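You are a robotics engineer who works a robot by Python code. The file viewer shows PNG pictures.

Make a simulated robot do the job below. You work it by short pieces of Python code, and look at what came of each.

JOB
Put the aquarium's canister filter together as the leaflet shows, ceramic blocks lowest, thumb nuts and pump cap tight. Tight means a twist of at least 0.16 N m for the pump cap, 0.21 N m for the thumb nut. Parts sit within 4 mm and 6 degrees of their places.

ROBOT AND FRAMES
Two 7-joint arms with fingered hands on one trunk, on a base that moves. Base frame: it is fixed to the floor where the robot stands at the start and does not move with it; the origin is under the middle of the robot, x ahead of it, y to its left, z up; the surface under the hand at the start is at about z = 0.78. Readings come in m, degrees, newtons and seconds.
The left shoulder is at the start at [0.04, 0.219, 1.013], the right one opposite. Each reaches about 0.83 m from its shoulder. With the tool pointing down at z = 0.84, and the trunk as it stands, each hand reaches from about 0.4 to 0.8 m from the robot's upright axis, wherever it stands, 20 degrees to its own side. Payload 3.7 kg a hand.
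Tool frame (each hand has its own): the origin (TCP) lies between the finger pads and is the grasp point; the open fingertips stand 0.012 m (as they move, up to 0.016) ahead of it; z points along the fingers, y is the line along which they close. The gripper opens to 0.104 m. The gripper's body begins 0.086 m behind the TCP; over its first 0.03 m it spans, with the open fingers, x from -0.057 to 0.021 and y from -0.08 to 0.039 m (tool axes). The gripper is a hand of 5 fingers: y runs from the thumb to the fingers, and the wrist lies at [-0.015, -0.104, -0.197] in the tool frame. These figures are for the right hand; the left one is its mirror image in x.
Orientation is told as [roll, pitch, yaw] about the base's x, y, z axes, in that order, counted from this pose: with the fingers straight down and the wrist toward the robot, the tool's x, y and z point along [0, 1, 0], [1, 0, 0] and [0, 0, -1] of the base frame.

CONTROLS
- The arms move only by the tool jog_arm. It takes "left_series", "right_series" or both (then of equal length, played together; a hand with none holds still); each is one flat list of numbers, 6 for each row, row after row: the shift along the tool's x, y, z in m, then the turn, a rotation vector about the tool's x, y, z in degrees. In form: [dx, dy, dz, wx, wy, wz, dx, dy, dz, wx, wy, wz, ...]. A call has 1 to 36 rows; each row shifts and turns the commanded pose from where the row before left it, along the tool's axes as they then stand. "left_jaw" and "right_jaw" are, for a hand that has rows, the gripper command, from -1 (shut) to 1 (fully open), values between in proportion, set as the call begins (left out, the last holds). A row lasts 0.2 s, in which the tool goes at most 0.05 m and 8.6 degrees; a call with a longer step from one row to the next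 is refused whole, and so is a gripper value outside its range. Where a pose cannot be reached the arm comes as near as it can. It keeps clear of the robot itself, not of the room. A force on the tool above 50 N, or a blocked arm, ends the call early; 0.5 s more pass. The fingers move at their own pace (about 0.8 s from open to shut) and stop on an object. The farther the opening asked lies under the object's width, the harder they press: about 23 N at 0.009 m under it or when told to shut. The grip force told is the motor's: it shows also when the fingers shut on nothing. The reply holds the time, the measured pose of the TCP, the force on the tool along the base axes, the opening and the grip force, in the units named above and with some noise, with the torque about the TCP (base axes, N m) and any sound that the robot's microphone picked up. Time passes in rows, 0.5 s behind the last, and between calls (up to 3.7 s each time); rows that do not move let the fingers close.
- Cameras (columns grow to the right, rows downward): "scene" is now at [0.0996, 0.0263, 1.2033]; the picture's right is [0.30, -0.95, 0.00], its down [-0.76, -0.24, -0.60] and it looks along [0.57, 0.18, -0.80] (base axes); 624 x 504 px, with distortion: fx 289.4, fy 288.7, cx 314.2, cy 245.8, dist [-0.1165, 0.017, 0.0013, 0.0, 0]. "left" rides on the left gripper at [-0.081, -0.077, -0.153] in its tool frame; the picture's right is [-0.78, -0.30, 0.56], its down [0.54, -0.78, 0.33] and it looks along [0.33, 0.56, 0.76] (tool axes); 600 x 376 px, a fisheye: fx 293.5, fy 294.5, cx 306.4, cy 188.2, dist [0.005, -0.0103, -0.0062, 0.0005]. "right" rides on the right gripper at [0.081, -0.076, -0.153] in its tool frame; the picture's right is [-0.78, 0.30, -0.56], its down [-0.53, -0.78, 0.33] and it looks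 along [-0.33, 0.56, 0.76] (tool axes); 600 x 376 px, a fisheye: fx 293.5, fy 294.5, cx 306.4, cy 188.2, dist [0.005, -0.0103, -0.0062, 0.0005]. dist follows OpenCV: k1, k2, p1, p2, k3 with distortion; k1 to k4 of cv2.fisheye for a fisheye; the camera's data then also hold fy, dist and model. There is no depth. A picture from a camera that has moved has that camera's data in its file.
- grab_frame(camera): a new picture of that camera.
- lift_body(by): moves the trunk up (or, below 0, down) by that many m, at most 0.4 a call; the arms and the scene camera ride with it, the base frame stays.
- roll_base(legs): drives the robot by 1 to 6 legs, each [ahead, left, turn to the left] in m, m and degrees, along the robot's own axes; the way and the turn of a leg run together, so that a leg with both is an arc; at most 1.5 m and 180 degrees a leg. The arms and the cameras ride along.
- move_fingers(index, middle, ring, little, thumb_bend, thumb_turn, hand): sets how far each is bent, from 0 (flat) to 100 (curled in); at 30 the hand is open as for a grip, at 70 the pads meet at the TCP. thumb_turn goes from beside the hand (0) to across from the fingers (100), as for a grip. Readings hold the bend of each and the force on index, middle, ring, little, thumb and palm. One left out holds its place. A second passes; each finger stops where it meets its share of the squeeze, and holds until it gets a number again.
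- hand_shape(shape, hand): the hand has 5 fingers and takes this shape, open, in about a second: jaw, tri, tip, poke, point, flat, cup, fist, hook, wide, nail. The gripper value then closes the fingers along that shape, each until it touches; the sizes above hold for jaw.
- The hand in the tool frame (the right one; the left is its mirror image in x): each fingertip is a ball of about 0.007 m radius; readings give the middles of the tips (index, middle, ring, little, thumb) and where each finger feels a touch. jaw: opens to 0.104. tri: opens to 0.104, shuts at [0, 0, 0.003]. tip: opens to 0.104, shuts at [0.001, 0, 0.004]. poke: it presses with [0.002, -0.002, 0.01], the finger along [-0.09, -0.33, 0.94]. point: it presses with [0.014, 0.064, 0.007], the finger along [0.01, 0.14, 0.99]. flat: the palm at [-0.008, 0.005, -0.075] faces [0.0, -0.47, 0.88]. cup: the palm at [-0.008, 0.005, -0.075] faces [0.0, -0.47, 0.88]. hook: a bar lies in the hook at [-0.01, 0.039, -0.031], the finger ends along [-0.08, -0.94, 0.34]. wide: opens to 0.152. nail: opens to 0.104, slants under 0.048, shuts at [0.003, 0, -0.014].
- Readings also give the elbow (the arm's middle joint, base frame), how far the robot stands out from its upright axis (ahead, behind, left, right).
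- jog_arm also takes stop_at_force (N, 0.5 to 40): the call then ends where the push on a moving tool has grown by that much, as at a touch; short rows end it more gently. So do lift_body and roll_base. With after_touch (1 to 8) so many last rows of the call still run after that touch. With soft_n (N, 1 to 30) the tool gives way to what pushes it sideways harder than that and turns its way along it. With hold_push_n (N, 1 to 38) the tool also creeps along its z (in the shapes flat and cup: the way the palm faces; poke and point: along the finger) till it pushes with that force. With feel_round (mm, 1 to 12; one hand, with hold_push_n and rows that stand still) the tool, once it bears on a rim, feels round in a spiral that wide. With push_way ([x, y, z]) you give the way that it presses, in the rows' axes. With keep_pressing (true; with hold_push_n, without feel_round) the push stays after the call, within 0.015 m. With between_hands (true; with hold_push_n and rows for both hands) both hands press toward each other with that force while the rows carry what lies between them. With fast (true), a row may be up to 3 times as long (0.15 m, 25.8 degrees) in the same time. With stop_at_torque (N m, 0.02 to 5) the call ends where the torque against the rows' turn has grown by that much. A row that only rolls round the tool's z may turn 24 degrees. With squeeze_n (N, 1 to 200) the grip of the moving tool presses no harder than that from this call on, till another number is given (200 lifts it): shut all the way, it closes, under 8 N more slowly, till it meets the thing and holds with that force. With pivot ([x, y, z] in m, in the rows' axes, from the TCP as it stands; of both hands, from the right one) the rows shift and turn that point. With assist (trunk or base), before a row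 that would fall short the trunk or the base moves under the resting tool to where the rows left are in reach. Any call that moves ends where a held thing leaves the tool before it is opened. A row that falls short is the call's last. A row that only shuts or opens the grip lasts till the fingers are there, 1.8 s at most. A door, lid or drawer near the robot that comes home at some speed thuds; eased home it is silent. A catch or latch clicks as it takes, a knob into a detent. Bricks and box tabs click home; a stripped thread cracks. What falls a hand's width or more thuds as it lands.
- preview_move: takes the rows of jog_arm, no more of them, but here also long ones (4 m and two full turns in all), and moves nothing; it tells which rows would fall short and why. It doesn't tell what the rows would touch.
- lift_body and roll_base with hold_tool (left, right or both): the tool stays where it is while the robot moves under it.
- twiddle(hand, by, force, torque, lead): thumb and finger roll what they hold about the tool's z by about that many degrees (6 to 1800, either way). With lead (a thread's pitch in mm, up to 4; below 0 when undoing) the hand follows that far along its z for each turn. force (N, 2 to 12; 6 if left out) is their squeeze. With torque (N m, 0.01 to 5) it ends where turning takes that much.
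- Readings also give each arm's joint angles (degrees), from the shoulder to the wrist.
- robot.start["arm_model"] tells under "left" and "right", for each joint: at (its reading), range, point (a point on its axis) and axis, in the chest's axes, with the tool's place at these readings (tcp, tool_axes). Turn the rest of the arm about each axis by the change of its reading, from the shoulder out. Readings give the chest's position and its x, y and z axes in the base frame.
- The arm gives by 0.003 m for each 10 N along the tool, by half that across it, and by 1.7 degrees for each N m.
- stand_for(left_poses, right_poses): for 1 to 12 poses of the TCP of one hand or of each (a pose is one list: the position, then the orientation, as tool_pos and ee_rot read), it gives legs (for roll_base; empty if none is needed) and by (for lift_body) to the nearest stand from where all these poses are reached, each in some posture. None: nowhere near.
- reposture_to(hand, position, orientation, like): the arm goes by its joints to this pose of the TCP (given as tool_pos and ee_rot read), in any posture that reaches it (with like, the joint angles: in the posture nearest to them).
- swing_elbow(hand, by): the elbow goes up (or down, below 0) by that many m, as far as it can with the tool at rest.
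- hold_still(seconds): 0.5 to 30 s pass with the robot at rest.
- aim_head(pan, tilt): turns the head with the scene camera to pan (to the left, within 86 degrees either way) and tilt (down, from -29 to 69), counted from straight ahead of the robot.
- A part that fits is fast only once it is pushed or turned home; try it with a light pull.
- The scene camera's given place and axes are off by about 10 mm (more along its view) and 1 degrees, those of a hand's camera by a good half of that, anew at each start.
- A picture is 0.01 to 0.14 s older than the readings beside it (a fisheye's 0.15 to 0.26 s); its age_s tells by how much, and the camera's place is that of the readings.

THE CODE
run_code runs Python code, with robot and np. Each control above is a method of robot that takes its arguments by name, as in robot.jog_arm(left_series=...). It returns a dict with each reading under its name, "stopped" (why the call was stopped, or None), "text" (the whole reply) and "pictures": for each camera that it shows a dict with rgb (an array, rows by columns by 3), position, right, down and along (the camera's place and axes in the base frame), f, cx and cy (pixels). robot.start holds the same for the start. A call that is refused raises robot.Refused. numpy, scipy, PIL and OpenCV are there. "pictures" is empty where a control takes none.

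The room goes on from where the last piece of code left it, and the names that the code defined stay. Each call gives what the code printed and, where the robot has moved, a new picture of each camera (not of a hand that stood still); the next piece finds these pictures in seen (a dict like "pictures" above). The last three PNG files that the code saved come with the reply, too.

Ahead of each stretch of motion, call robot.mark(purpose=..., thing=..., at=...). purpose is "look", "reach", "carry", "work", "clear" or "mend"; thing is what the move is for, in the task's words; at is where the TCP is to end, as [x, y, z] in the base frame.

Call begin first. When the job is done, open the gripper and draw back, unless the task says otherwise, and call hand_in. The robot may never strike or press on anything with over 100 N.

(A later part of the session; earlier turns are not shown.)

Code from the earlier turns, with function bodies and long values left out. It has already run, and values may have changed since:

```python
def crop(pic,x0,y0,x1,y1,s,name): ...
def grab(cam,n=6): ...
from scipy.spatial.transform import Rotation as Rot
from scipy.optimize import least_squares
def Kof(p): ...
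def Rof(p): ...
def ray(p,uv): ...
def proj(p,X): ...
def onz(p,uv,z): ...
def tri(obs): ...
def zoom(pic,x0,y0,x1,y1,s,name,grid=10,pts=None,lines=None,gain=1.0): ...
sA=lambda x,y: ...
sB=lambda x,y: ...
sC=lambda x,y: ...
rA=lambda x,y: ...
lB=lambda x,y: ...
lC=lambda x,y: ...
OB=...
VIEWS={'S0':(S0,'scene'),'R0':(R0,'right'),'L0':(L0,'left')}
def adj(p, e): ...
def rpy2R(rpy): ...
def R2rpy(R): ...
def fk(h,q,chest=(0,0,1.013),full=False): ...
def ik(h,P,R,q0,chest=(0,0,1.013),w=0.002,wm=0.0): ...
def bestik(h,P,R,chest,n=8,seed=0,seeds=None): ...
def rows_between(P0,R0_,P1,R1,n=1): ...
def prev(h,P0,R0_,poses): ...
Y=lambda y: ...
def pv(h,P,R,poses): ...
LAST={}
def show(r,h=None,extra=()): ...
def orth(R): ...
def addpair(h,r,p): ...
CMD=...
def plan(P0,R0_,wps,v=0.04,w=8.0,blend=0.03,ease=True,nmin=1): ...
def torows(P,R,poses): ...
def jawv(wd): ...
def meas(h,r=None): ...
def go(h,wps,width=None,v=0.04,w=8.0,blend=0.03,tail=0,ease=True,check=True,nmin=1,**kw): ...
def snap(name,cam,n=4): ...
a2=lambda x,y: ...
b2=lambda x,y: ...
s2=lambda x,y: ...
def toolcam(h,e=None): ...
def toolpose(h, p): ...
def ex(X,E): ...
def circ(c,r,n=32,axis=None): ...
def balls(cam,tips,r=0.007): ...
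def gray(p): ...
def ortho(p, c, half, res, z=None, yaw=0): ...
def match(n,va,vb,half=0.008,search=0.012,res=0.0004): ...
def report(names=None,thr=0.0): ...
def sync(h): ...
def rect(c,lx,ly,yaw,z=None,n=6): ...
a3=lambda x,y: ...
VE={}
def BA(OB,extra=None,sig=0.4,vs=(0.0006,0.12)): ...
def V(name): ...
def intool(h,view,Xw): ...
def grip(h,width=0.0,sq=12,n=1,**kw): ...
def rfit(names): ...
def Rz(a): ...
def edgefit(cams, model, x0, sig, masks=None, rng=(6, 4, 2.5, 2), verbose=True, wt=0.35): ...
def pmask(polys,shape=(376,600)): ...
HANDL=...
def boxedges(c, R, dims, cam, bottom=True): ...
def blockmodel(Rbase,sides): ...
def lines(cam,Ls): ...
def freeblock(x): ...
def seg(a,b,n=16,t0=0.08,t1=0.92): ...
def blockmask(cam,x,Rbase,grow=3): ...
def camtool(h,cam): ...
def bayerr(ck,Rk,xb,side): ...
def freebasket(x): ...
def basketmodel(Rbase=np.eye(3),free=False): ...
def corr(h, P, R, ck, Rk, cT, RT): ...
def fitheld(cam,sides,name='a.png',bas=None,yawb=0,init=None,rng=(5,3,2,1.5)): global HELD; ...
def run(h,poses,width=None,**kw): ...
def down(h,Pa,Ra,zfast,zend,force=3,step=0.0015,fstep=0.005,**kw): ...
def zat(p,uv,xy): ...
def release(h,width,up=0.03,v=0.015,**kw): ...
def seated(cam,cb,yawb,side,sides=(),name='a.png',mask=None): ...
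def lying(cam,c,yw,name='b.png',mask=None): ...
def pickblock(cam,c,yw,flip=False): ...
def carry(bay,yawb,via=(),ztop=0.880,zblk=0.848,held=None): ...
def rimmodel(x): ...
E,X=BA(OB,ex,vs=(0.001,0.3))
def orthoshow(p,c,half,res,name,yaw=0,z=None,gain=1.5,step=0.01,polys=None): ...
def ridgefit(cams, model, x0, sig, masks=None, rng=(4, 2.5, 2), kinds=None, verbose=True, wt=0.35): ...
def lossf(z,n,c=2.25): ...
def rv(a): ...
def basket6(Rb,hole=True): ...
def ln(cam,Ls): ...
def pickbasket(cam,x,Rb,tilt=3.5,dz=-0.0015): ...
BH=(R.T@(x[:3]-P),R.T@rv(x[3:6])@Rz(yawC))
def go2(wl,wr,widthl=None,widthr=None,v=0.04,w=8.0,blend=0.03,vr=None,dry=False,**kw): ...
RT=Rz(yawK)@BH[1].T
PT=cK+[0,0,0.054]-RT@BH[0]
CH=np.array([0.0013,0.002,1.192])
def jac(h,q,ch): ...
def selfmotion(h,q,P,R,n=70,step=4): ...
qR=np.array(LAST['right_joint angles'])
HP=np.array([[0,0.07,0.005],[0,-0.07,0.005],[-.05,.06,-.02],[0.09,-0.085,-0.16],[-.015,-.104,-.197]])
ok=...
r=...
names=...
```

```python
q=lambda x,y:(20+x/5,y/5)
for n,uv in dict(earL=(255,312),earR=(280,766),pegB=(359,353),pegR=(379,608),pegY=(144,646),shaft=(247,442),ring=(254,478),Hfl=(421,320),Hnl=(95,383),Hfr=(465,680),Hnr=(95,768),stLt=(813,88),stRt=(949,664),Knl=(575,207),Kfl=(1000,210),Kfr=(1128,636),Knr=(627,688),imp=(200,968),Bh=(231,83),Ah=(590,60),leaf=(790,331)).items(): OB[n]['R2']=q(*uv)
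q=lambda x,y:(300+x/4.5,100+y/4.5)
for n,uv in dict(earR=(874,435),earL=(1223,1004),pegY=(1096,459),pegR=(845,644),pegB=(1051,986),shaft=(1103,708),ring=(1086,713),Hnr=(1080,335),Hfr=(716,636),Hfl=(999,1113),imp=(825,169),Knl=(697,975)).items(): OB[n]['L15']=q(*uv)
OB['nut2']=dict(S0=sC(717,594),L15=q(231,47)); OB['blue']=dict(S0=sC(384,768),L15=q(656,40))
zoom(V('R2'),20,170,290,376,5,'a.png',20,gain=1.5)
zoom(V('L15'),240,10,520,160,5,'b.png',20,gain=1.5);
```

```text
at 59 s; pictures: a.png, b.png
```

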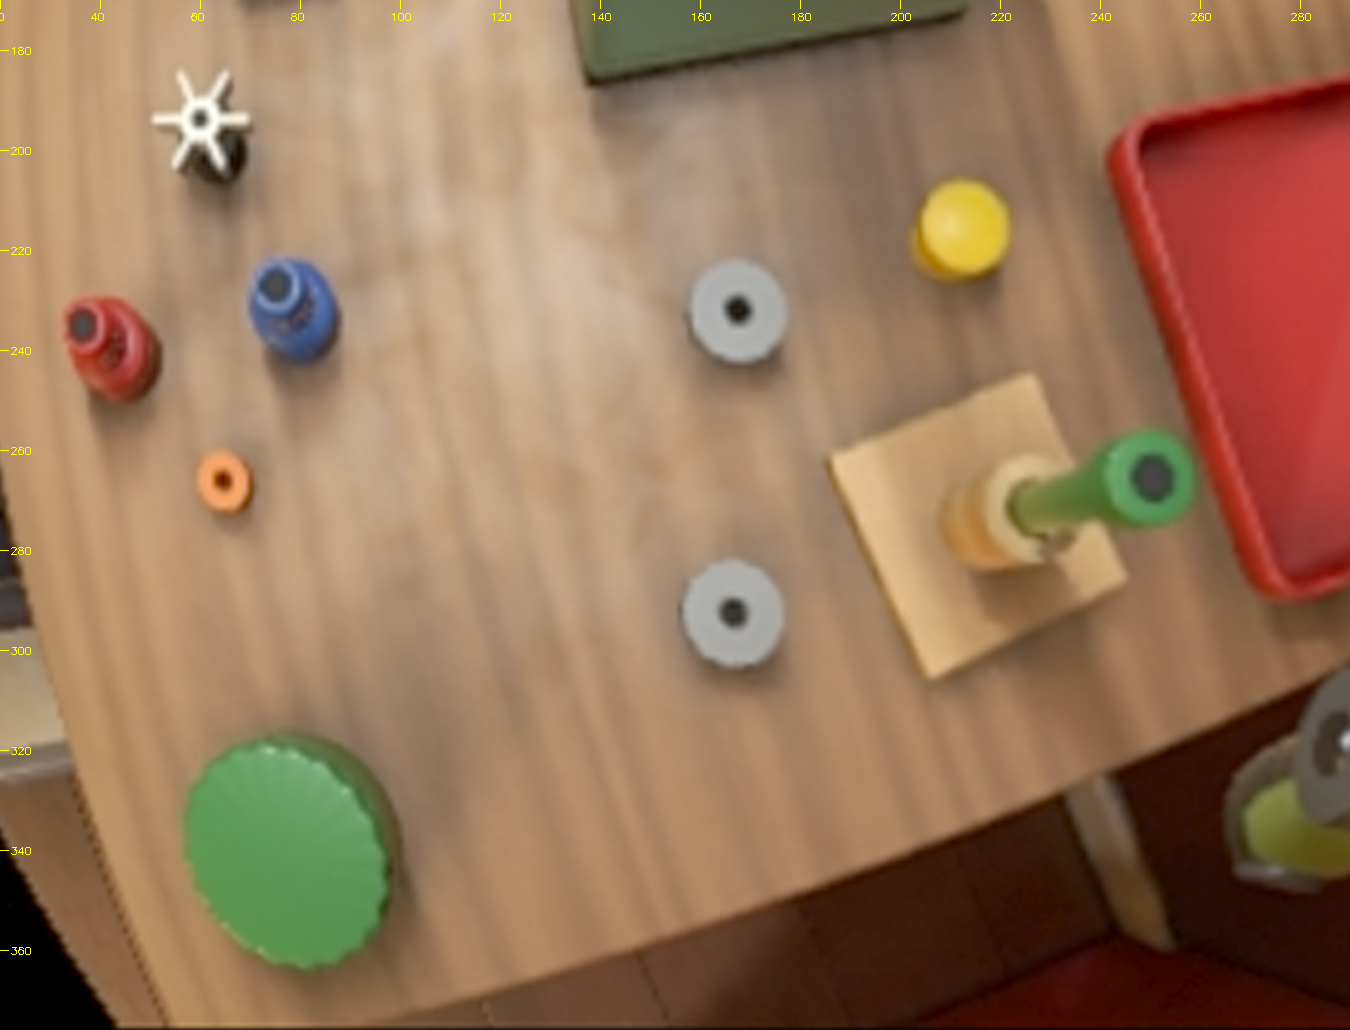

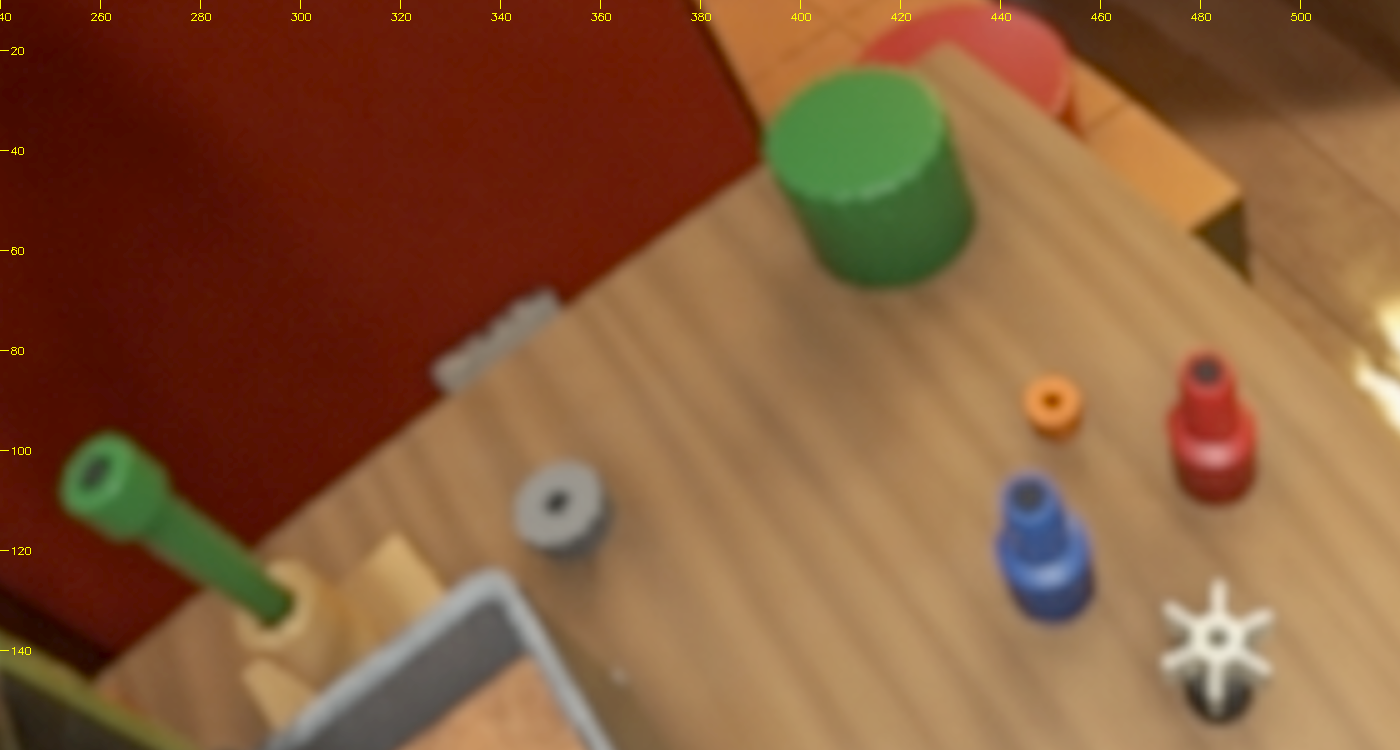

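```python
a=lambda x,y:(20+x/5,170+y/5); b=lambda x,y:(240+x/5,10+y/5)
OB['nut1']['R2']=a(738,309); OB['nut2']['R2']=a(733,611); OB['blue']['R2']=a(276,285); OB['yel']['R2']=a(964,228)
OB['red']=dict(S0=sC(373,990),R2=a(82,326),L15=b(1206,371)); OB['bush']=dict(S0=sC(477,978),R2=a(223,480),L15=b(1052,400))
OB['tube']=dict(S0=sC(917,106),R2=a(1153,478),L15=b(95,472)); OB['cap']=dict(S0=sC(927,1075),R2=a(286,857),L15=b(856,133))
OB['tnr']=dict(S0=(562.5,427.5),L15=b(946,38)); OB['stand']=dict(S0=sC(801,499),R2=a(932,680),L15=b(398,533))
OB['floorfl']=dict(S0=sB(650,405),R2=(20+867/5,484/5))
E,X=BA(OB,ex,vs=(0.001,0.3)); CAL=E
for va,vb in(('R2','R3'),('S1','S15')):
    out=[]
    for n in ['earL','earR','pegB','pegR','pegY','Hfl','Hnl','Hfr','Hnr','imp','nut1','nut2','bush','red','blue','yel','tube','stand','stRt','Bh']:
        if va in OB[n]:
            uv,sc=match(n,va,vb,half=0.007,search=0.007)
            if uv and sc>0.9: OB[n][vb]=uv; out.append(n)
    print(vb,out)
E,X=BA(OB,ex,vs=(0.001,0.3)); CAL=E
report(['stLt','stRt','Kfl','Kfr','Knr','Knl','shaft','ring','pegB','pegR','pegY','earL','earR','imp','nut1','nut2','bush','red','blue','yel','tube','cap','stand','tnr','floorfl','leaf'],1.5)
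for v in VE: print(v,(VE[v][:3]*1000).round(1),np.degrees(VE[v][3:]).round(2))
print(rfit(['K'+s for s in('fl','fr','nr','nl')]),(X['stLt']+X['stRt'])/2)
```

```text
sd mm [[1.45, 1.62, 1.88, 0.2, 0.2, 0.2], [1.45, 1.29, 1.92, 0.19, 0.2, 0.18], [0.95, 0.85, 1.53, 0.17, 0.17, 0.18]]
R3 ['earL', 'earR', 'pegB', 'pegR', 'pegY', 'Hfl', 'Hnl', 'Hfr', 'Hnr', 'imp', 'nut1', 'nut2', 'bush', 'red', 'blue', 'tube', 'stand', 'Bh']
S15 ['earL', 'earR', 'pegB', 'pegR', 'pegY', 'Hfl', 'Hnl', 'Hfr', 'Hnr', 'imp', 'nut1', 'Bh']
sd mm [[1.43, 1.6, 1.86, 0.18, 0.18, 0.18], [1.42, 1.25, 1.9, 0.18, 0.18, 0.17], [0.95, 0.84, 1.52, 0.17, 0.16, 0.18]]
scene [13.6177  3.2884 -7.537 ] [-0.0342  0.3724 -0.7097]
right [-1.7601  0.1507  2.4614] [ 0.1477 -0.435  -0.0911]
left [-5.0981 -2.6125 10.3558] [-0.2606  0.0005  0.2101]
earL [0.3182 0.1486 0.7974] {'S0': (-0.0, 0.0), 'R0': (0.1, -0.1), 'L0': (0.1, 0.2), 'S1': (0.0, 0.3), 'R1': (0.0, -0.2), 'S2': (0.0, 0.2), 'R2': (0.1, 0.0), 'L15': (0.0, 0.1), 'R3': (0.1, 0.0), 'S15': (0.0, 0.2)}
earR [ 0.3294 -0.0267  0.7974] {'S0': (0.1, -0.1), 'R0': (0.2, -0.1), 'L0': (-0.2, 0.7), 'S1': (0.1, 0.1), 'R1': (0.3, -0.1), 'S2': (0.0, 0.1), 'R2': (0.1, 0.0), 'L15': (0.1, 0.0), 'R3': (0.2, -0.1), 'S15': (0.1, 0.2)}
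pegB [0.3584 0.113  0.8094] {'S0': (0.0, 0.1), 'R0': (0.2, 0.1), 'L0': (0.1, 0.5), 'S1': (0.1, 0.1), 'R1': (0.1, -0.1), 'S2': (0.1, 0.1), 'L13': (-0.5, 0.1), 'R2': (-0.3, 0.2), 'L15': (0.1, 0.4), 'R3': (-0.1, 0.2), 'S15': (0.0, -0.1)}
pegR [0.3649 0.0134 0.8085] {'S0': (-0.0, 0.1), 'R0': (0.1, 0.0), 'L0': (-0.1, 0.6), 'S1': (0.0, -0.1), 'R1': (0.0, -0.0), 'S2': (0.0, 0.1), 'L13': (-0.1, -0.6), 'R2': (0.2, 0.2), 'L15': (0.1, 0.1), 'R3': (0.3, 0.1), 'S15': (0.0, -0.2)}
pegY [0.2867 0.0133 0.8096] {'S0': (-0.1, 0.1), 'R0': (0.0, -0.2), 'L0': (-0.0, 0.3), 'S1': (-0.0, -0.1), 'R1': (0.0, -0.3), 'S2': (0.1, -0.2), 'L13': (-0.2, -0.2), 'R2': (-0.1, 0.2), 'L15': (0.0, -0.1), 'R3': (-0.1, 0.1), 'S15': (-0.1, -0.2)}
shaft [0.3237 0.0606 0.8364] {'S0': (0.1, 0.1), 'R0': (0.1, -0.2), 'L0': (0.1, 0.1), 'L13': (-0.1, 0.0), 'R2': (0.1, 0.0), 'L15': (0.2, 0.1)}
ring [0.324  0.0607 0.8182] {'S0': (-0.0, -0.2), 'R0': (0.2, -0.1), 'L0': (0.0, 0.0), 'R1': (-0.0, 0.4), 'R2': (-0.2, 0.1), 'L15': (-0.1, 0.2)}
Kfl [0.5379 0.0528 0.9311] {'S0': (0.9, 0.2), 'R0': (-0.1, -0.2), 'L0': (-0.3, -0.1), 'R1': (-0.3, -0.1), 'R2': (-0.3, 0.0)}
Kfr [ 0.5393 -0.0877  0.9306] {'S0': (-0.9, 0.2), 'R0': (0.3, 0.1), 'L0': (0.3, -0.1), 'R1': (0.3, 0.1), 'R2': (0.2, -0.1)}
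Knr [ 0.419  -0.0882  0.9307] {'S0': (-1.3, 0.4), 'R0': (0.4, 0.8), 'L0': (0.3, -0.3), 'R2': (0.7, -0.2)}
Knl [0.4182 0.0522 0.9308] {'S0': (-0.5, -0.0), 'R0': (-0.2, 0.1), 'L0': (-0.4, 0.1), 'S1': (-0.3, -0.0), 'R1': (0.0, -0.1), 'S2': (-0.2, -0.0), 'R2': (0.3, -0.3), 'L15': (-0.2, -1.0)}
stLt [0.478  0.0702 0.9572] {'S0': (0.1, -0.2), 'R0': (0.1, 0.7), 'L0': (-0.2, 0.4), 'L13': (-0.2, 0.3), 'R2': (0.2, -0.1)}
stRt [ 0.4793 -0.1049  0.9567] {'S0': (0.1, -0.7), 'R0': (0.3, -0.6), 'L0': (-0.2, 0.3), 'L13': (0.1, -0.1), 'R2': (-0.8, 0.3)}
leaf [0.5237 0.1312 0.7843] {'S0': (-0.1, -0.2), 'R0': (-0.1, 0.3), 'S1': (-0.1, -0.2), 'R1': (-0.3, 0.0), 'S2': (0.0, -0.3), 'R2': (0.2, 0.7)}
imp [ 0.3005 -0.0873  0.8109] {'S0': (0.1, -0.1), 'R0': (-0.3, -0.0), 'S1': (0.2, -0.1), 'S2': (0.1, -0.2), 'R2': (-0.0, 0.2), 'L15': (0.4, 0.1), 'R3': (-0.0, 0.2), 'S15': (0.1, -0.2)}
nut1 [ 0.4439 -0.1662  0.7972] {'S0': (0.1, -0.1), 'L0': (0.1, -0.0), 'S1': (-0.1, 0.1), 'S2': (-0.1, -0.0), 'R2': (0.0, -0.0), 'R3': (0.1, 0.1), 'S15': (0.0, 0.0)}
yel [ 0.5154 -0.1594  0.8025] {'S0': (0.3, 0.1), 'L0': (-0.1, 0.0), 'S2': (-0.1, 0.3), 'R2': (0.1, -0.2)}
nut2 [ 0.4172 -0.2452  0.7969] {'S0': (-0.0, 0.1), 'L15': (0.1, -0.1), 'R2': (0.1, -0.0), 'R3': (0.0, -0.0)}
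blue [ 0.3177 -0.1388  0.8251] {'S0': (0.5, -0.2), 'L15': (0.2, 0.4), 'R2': (-0.1, 0.0), 'R3': (-0.2, 0.1)}
red [ 0.2603 -0.1382  0.8254] {'S0': (0.1, 0.2), 'R2': (0.2, -0.1), 'L15': (0.1, -0.1), 'R3': (0.1, -0.1)}
bush [ 0.2855 -0.1778  0.791 ] {'S0': (0.1, 0.1), 'R2': (0.1, -0.1), 'L15': (0.1, -0.0), 'R3': (0.1, -0.1)}
tube [ 0.4969 -0.2427  0.9183] {'S0': (0.2, -0.0), 'R2': (-0.3, -0.0), 'L15': (-0.4, 0.3), 'R3': (-0.1, 0.1)}
cap [ 0.2769 -0.2733  0.8209] {'S0': (-0.7, 0.1), 'R2': (-0.1, 0.1), 'L15': (-0.5, -0.3)}
tnr [ 0.2095 -0.3256  0.7783] {'S0': (0.3, -0.1), 'L15': (0.3, 0.3)}
stand [ 0.466  -0.2807  0.7898] {'S0': (0.1, 0.4), 'R2': (-0.1, -0.2), 'L15': (-0.5, 0.1), 'R3': (-0.1, -0.0)}
floorfl [0.536  0.0504 0.7975] {'S0': (-0.1, -0.2), 'R2': (-0.1, 0.1)}
{'S0': ([-0.01, 0.0], [0.34, 0.24]), 'R0': ([-0.0, 0.01], [0.26, 0.31]), 'L0': ([0.01, -0.01], [0.29, 0.39]), 'S1': ([-0.01, -0.01], [0.25, 0.17]), 'R1': ([0.0, -0.01], [0.2, 0.17]), 'S2': ([-0.02, 0.01], [0.26, 0.26]), 'R2': ([-0.0, 0.0], [0.26, 0.2]), 'L13': ([-0.01, -0.0], [0.36, 0.26]), 'R3': ([0.0, 0.0], [0.15, 0.13]), 'S15': ([-0.02, 0.03], [0.13, 0.2]), 'L15': ([-0.01, -0.0], [0.24, 0.3]), 'L2': ([0.01, 0.01], [0.25, 0.17]), 'L3': ([-0.0, 0.0], [0.15, 0.13])}
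S0 [-0.1  0.1 -0.3] [-0.02 -0.01 -0.  ]
R0 [ 0.1  0.2 -0.1] [-0.02  0.05 -0.06]
L0 [0.2 0.1 1. ] [ 0.23 -0.08  0.25]
S1 [0.1 0.1 0.1] [ 0.01  0.03 -0.02]
R1 [ 0.5 -0.2 -0.6] [-0.   -0.03 -0.06]
S2 [0.2 0.1 0. ] [ 0.02  0.02 -0.04]
L2 [0.2 0.4 0.9] [-0.08  0.08  0.12]
L3 [-0.7 -0.3 -1.5] [ 0.06 -0.    0.12]
L13 [-0.2  0.8 -0.5] [-0.5  -0.44 -0.94]
R2 [-0.3 -0.1  0.8] [ 0.05 -0.14  0.05]
L15 [-0.1 -0.8  0.1] [-0.03  0.31  0.26]
R3 [-0.4  0.1  0. ] [ 0.06 -0.1   0.01]
S15 [ 0.  -0.1  0.2] [-0.02  0.02 -0.06]
(array([ 0.4786, -0.0177,  0.9308]), np.float64(0.11996189594509449), np.float64(0.14043507041020942), np.float64(0.2578273611626701), np.float64(0.4647584419734904)) [ 0.4787 -0.0173  0.957 ]
at 59 s; pictures: none, as the robot has not moved
```

```python
cK=np.array([0.4786,-0.0175,0.9308]); yawK=0.4
def basket6b(Rb,bots):
    def m(x,ci=0):
        R=rv(x[3:6])@Rb; T=lambda p:np.array(p)@R.T+x[:3]; out=[]
        for s in(1,-1): out+=[(T(seg([s*.0565,-.066,0],[s*.0565,.066,0],20)),1),(T(seg([-.056,s*.0665,0],[.056,s*.0665,0],20)),1),(T(seg([-.055,s*.0112,0],[.055,s*.0112,0],20)),0)]
        for a,s in bots[ci]:
            out.append((T(seg([s*.058,-.068,-.04],[s*.058,.068,-.04],20) if a=='x' else seg([-.058,s*.068,-.04],[.058,s*.068,-.04],20)),0))
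        return out
    return m
MR=pmask([[(176,0),(290,0),(290,52),(238,55),(225,82),(174,82)]])
def canlines(cam):
    return [proj(cam,rect(cK,.119,.139,yawK)),proj(cam,rect(cK,.129,.149,yawK))]
def hang(vl,vr,x0=None,show_=True):
    Lc,Rc_=V(vl),V(vr); P,R=camtool('left',Lc); Rb=R@BH[1]; x0=np.r_[P+R@BH[0],0,0,0]
    m=basket6b(Rb,[[]]); xl=ridgefit(Lc,m,x0,[.002,.002,.002,2,2,2],HANDL,rng=(5,3,2))
    m2=basket6b(Rb,[[],[('y',-1)]]); x2=ridgefit([Lc,Rc_],m2,xl,[.002,.002,.002,2,2,2],[HANDL,MR],rng=(3,2,1.5))
    for nm,x in(('left',xl),('both',x2)):
        Rk=rv(x[3:6])@Rb; print(nm,'top',((x[:3]-cK)*1000).round(1),'bottom',((x[:3]+Rk@[0,0,-.04]-cK)*1000).round(1),'rot',Rot.from_matrix(Rk@Rz(yawK).T).as_rotvec(degrees=True).round(2),'in tool',R.T@(x[:3]-P))
    if show_:
        mm=basket6b(Rb,[[('x',-1),('y',1)],[('x',-1),('y',-1)]])
        zoom(Lc,230,110,480,376,4.5,'a.png',20,gain=1.7,lines=ln(Lc,mm(x2,0))+canlines(Lc))
        zoom(Rc_,110,0,280,190,6,'b.png',20,gain=1.8,lines=ln(Rc_,mm(x2,1)))
    return x2[:3],rv(x2[3:6])@Rb,P,R
ck,Rk,P,R=hang('L15','R3')
S=V('S15'); mm=basket6b(Rk,[[('x',-1)]]); zoom(S,320,180,450,320,8,'c.png',20,gain=1.8,lines=ln(S,mm(np.r_[ck,0,0,0])));
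```

```text
fit [ 0.4733 -0.0227  0.9869  3.9354 -0.2842 -0.0592] n 58 med 0.16 sd [0.0001 0.0001 0.0002 0.2316 0.2584 0.0869]
fit [ 0.4736 -0.0234  0.9858  3.3415 -0.2755 -0.5063] n 138 med 0.37 sd [0.0001 0.0001 0.0001 0.1436 0.1701 0.1074]
left top [-5.3 -5.2 56.1] bottom [-5.2 -2.3 16.2] rot [ 4.2  -0.15 -0.58] in tool [ 0.0056 -0.0018 -0.0029]
both top [-5.  -5.9 55. ] bottom [-4.9 -3.3 15.1] rot [ 3.6  -0.14 -1.03] in tool [ 0.0059 -0.0011 -0.0018]
at 59 s; pictures: a.png, b.png, c.png
```

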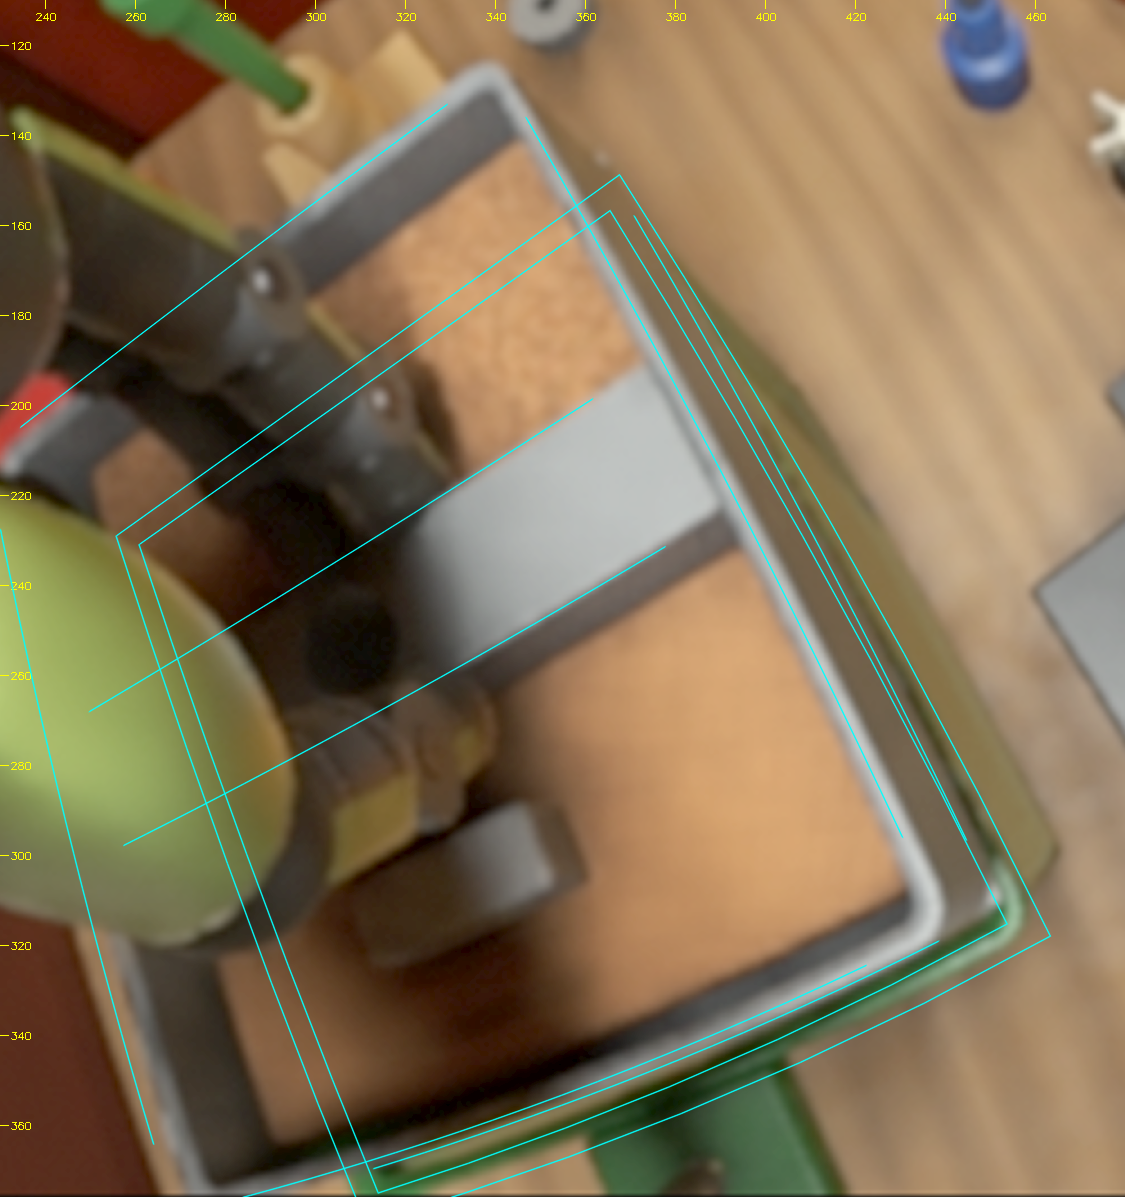

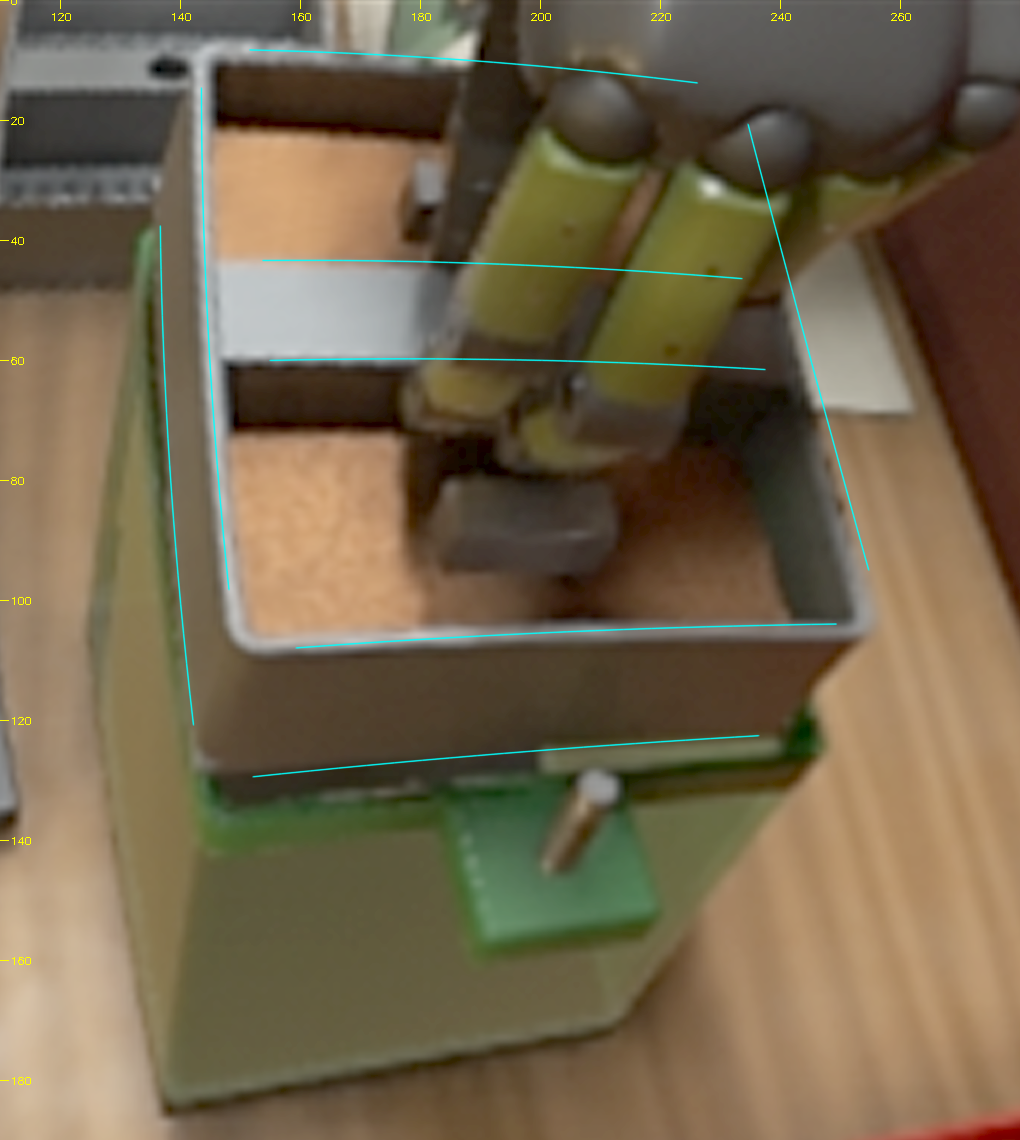

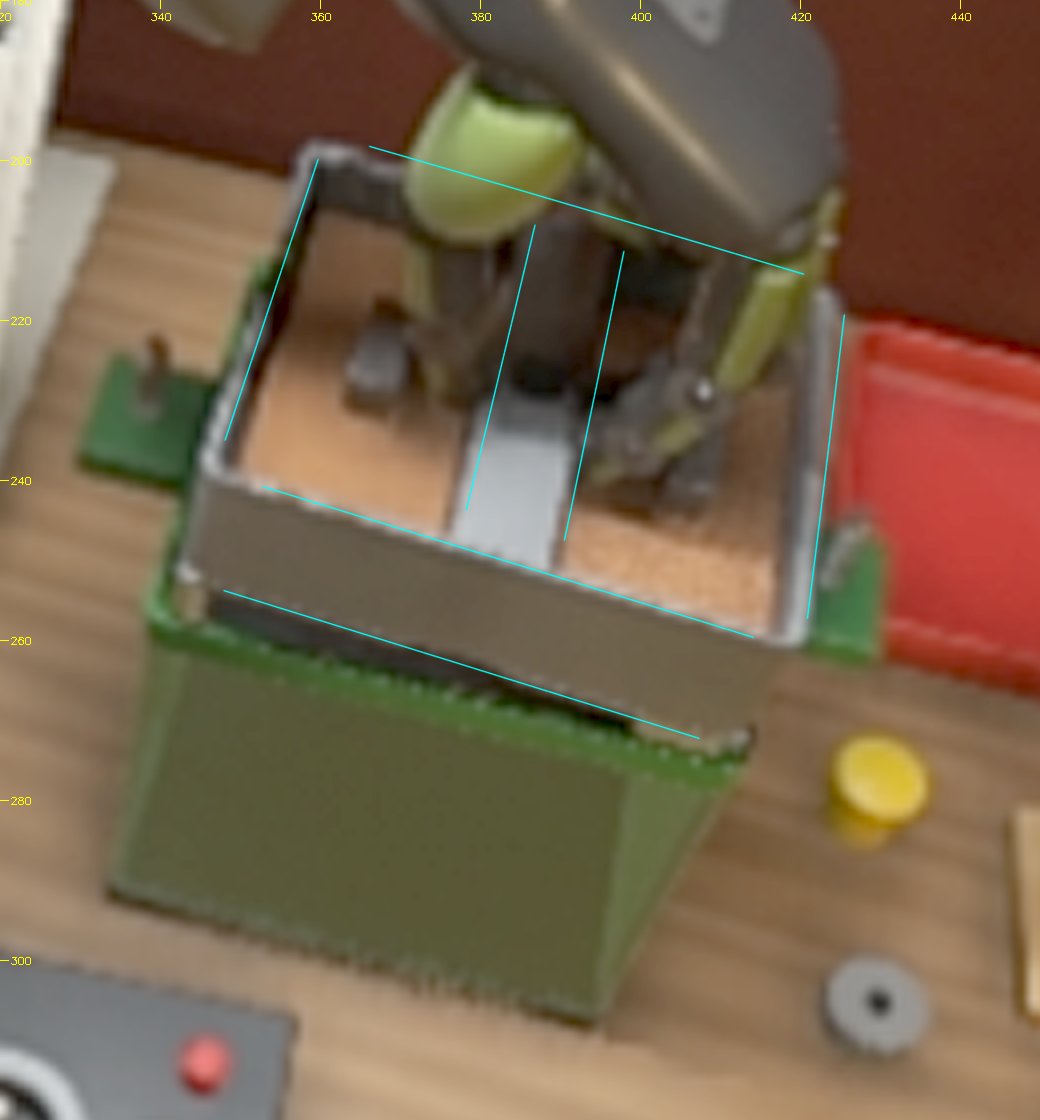

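```python
ck=cK+[-.0051,-.0048,.0555]; Rk=rv([3.9,-.2,-.8])@Rz(yawK)
BH=(R.T@(ck-P),R.T@Rk); print(BH[0],Rot.from_matrix(BH[1]@Y(-90)).as_rotvec(degrees=True))
Pa,Ra=corr('left',P,R,ck,Rk,cK+[0,0,0.044],Rz(yawK)); print(Pa,R2rpy(Ra))
r=go('left',[(Pa+[0,0,0.004],Ra),(Pa,Ra)],v=0.005,w=2,blend=0.002)
def reloc(name,ref,pts,half=0.007,search=0.007):
    # refine one view's pose on known landmarks matched from a reference view
    VE[name]=np.zeros(6); ob=[]
    for n in pts:
        if ref in OB[n]:
            uv,sc=match(n,ref,name,half=half,search=search)
            if uv and sc>0.9: ob.append((n,np.array(uv)+(proj(V(ref),X[n])-OB[n][ref])))
    p,cam=VIEWS[name]; sv=np.r_[[.001]*3,[np.radians(.3)]*3]
    if len(ob)<3: print('reloc: too few',len(ob)); return
    f=lambda e:np.r_[e/sv,((proj(adj(p,CAL[cam]+e),np.array([X[n] for n,_ in ob]))-np.array([u for _,u in ob]))/0.25).ravel()]
    s=least_squares(f,np.zeros(6),loss='soft_l1',x_scale=sv); VE[name]=s.x; print('reloc',name,len(ob),(s.x[:3]*1000).round(1),np.degrees(s.x[3:]).round(2),'rms',(s.fun[6:].std()*.25).round(2))
LM=['earL','earR','pegB','pegR','pegY','Hfl','Hnl','Hfr','Hnr','imp','nut1','nut2','bush','red','blue','yel','tube','stand','Bh']
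def three(k):
    snap('L%s'%k,'left'); snap('R%s'%k,'right'); snap('S%s'%k,'scene',6)
    reloc('L%s'%k,'L15',LM); reloc('R%s'%k,'R2',LM); reloc('S%s'%k,'S1',LM)
three(16)
ck,Rk,P,R=hang('L16','R16',show_=False)
zoom(V('L16'),330,120,490,376,5,'a.png',20,gain=1.8); zoom(V('R16'),120,10,270,170,8,'b.png',20,gain=1.9); zoom(V('S16'),322,190,445,300,10,'c.png',20,gain=1.9);
```

```text
[ 0.0058 -0.0022 -0.0023] [ 0.0743  0.3246 -0.5513]
[ 0.475  -0.0165  0.9755] [ -0.2298  -0.3336 -89.7174]
t=60.1 | stopped=None | tool_pos=[0.4721, -0.0194, 0.971] | ee_rot=[-0.1, -0.1, -90.2] | force=[-0.2, -0.1, -3.0] | wrist_torque=[0.0, 0.01, 0.02] | gripper_width=0.0132 | grasp_force=23.2 | finger forces=[12.0, 10.4, 0.0, 0.0, 22.5, 0.0] | joint angles=[59.2, 15.9, -48.8, 88.7, -103.0, 85.8, 147.5] | elbow=[0.3107, 0.2915, 1.0506]
   NEW {'left_touch': [[-0.0089, 0.009, 0.0041], [0.0082, 0.0101, 0.0032], None, None, [-0.0009, -0.0123, 0.0019]], "left joints allow a turn about the tool's z of": [320.0, -20.0]}
   meas-cmd mm [-2.9 -2.9 -4.5] deg [ 0.23 -0.13 -0.48] rows 5
reloc L16 15 [-1.  -1.1 -2.8] [0.05 0.17 0.12] rms 0.09
reloc R16 18 [-0.3 -0.1 -0.2] [ 0.03 -0.1   0.02] rms 0.08
reloc S16 12 [-0.2 -0.1  0.2] [-0.01  0.05 -0.04] rms 0.14
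fit [ 0.4771 -0.0184  0.9742  0.2821  1.2729  0.2703] n 58 med 0.13 sd [0.0001 0.0001 0.0002 0.2065 0.1992 0.085 ]
fit [ 0.4773 -0.0185  0.9739 -0.218   1.0515  0.1262] n 145 med 0.36 sd [0.0001 0.0001 0.0001 0.1484 0.1534 0.0832]
left top [-1.5 -0.9 43.4] bottom [-2.3 -0.6  3.4] rot [0.33 1.18 0.02] in tool [ 0.0056 -0.0016 -0.0019]
both top [-1.3 -1.  43.1] bottom [-2.  -1.2  3.1] rot [-0.17  0.96 -0.13] in tool [ 0.0058 -0.0014 -0.0016]
at 60 s; pictures: scene, left, a.png, b.png, c.png
```

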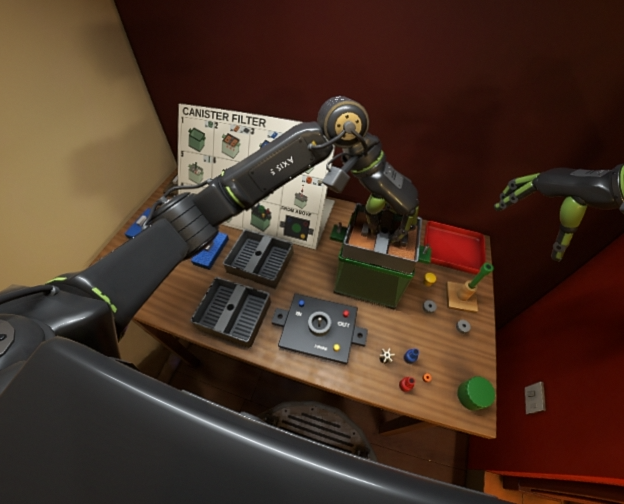

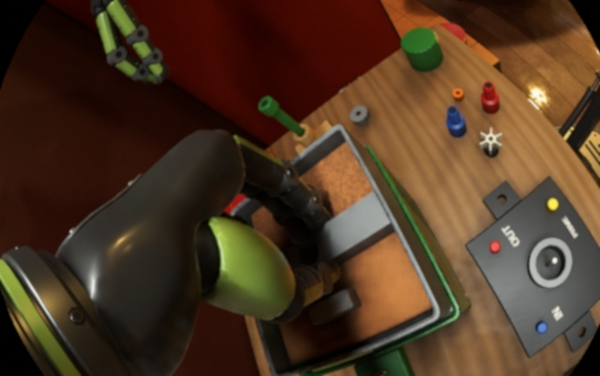

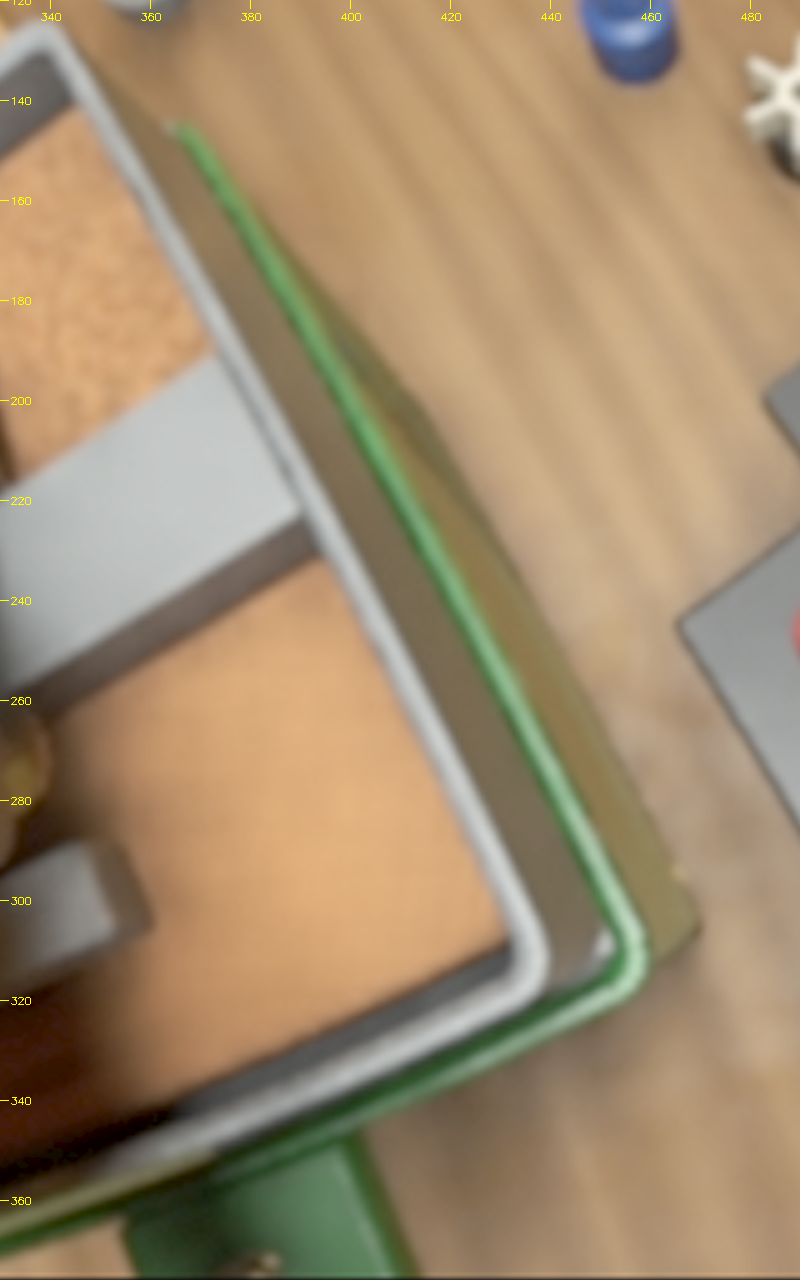

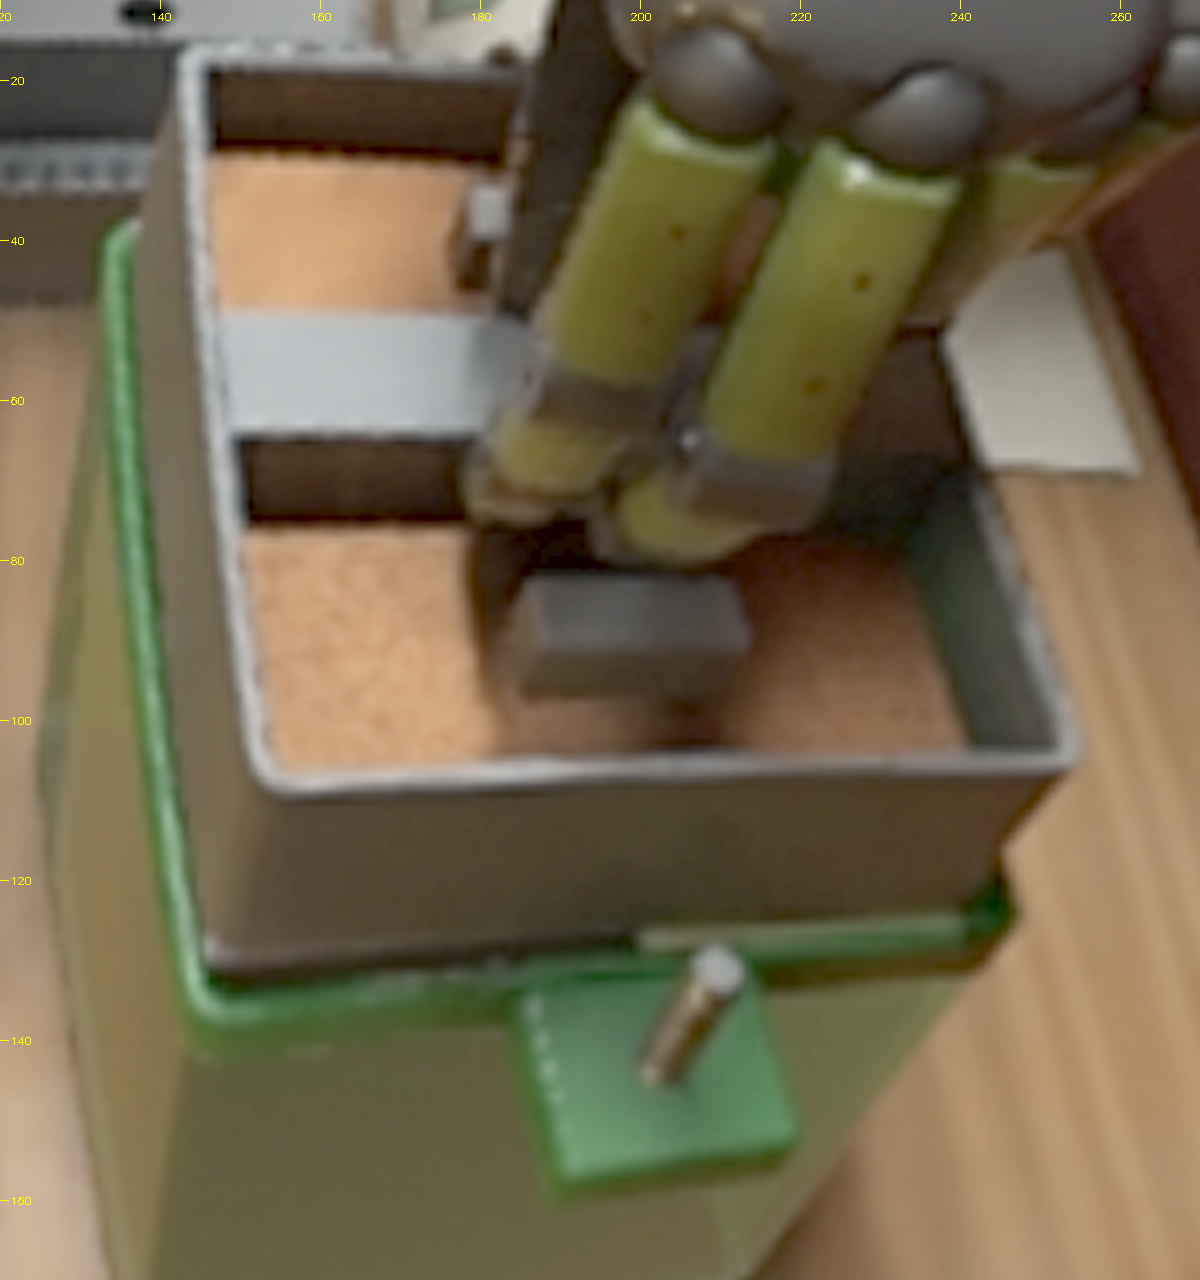

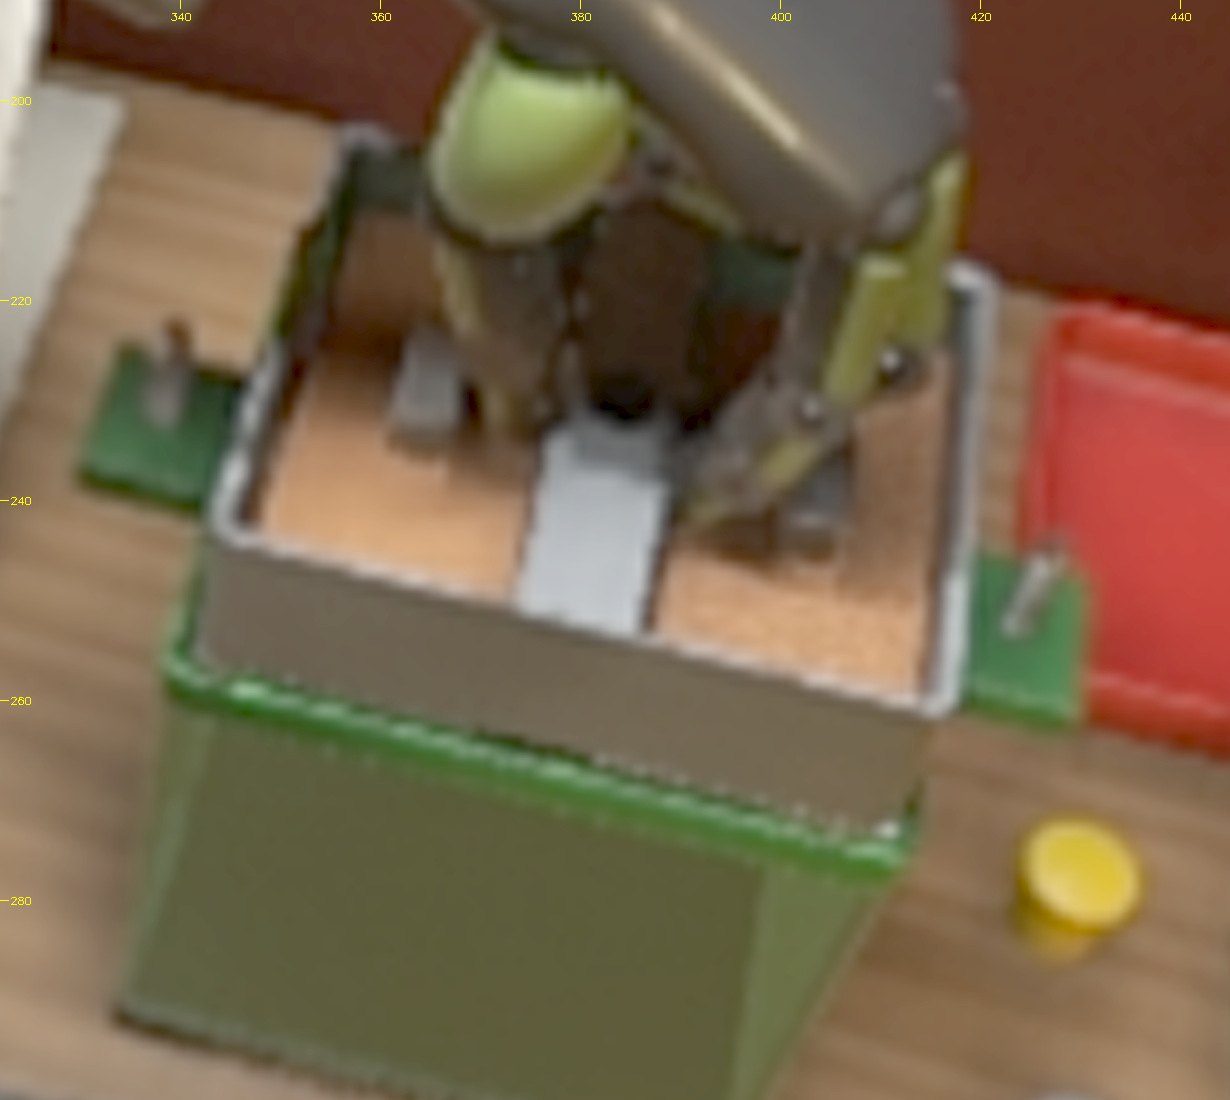

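```python
Pa,Ra=corr('left',P,R,cK+[-.0013,-.0008,.0432],rv([0.1,1.0,0])@Rz(yawK),cK+[0,0,0.043],Rz(yawK)); print(Pa,R2rpy(Ra))
poses=[(Pa,Ra),(Pa,Ra)]+[(Pa+[0,0,-d],Ra) for d in(0.002,0.004,0.006,0.009,0.013,0.018,0.023,0.028,0.033,0.038,0.043,0.048,0.052)]
r=run('left',poses,stop_at_force=5)
three(17); ck,Rk,P,R=hang('L17','R17',show_=False)
zoom(V('L17'),230,60,520,376,4,'a.png',20,gain=1.8); zoom(V('R17'),120,0,290,190,6,'b.png',20,gain=1.9);
```

```text
[ 0.4763 -0.0157  0.9752] [  0.7697  -0.4385 -89.7242]
t=63.5 | stopped=None | tool_pos=[0.473, -0.0184, 0.919] | ee_rot=[0.9, -0.2, -90.1] | force=[0.7, 1.0, -3.0] | wrist_torque=[0.0, 0.01, -0.03] | gripper_width=0.0133 | grasp_force=23.3 | finger forces=[12.2, 10.2, 0.0, 0.0, 22.6, 0.0] | joint angles=[54.1, 16.7, -51.0, 87.7, -106.3, 80.4, 143.3] | elbow=[0.2959, 0.2933, 1.0221]
   NEW {'left_touch': [[-0.0101, 0.0102, 0.0039], [0.0092, 0.0099, 0.0038], None, None, [0.0002, -0.0112, 0.0028]], "left joints allow a turn about the tool's z of": [330.0, -40.0]}
   meas-end mm [-3.3 -2.7 -4.2] deg [ 0.24 -0.13 -0.38] rows 15
reloc L17 14 [-0.7 -0.8 -3.2] [0.06 0.33 0.22] rms 0.16
reloc R17 19 [-0.4 -0.2 -0.3] [ 0.04 -0.09  0.  ] rms 0.17
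reloc S17 12 [-0.2 -0.1  0.1] [-0.    0.05 -0.03] rms 0.12
fit [ 0.478  -0.0169  0.9248  0.573   2.3665  0.7465] n 57 med 0.16 sd [0.0001 0.0001 0.0002 0.1815 0.2133 0.0889]
fit [ 0.4786 -0.0184  0.923  -0.3333  1.012   0.4126] n 152 med 0.31 sd [0.0001 0.0001 0.0001 0.1291 0.1348 0.0943]
left top [-0.6  0.6 -6. ] bottom [ -1.4   1.  -46. ] rot [0.67 1.17 0.41] in tool [ 0.0058 -0.0023 -0.0023]
both top [ 0.  -0.9 -7.8] bottom [  0.1  -1.1 -47.8] rot [-0.23 -0.19  0.08] in tool [ 0.0064 -0.0008 -0.0004]
at 63 s; pictures: scene, left, a.png, b.png
```

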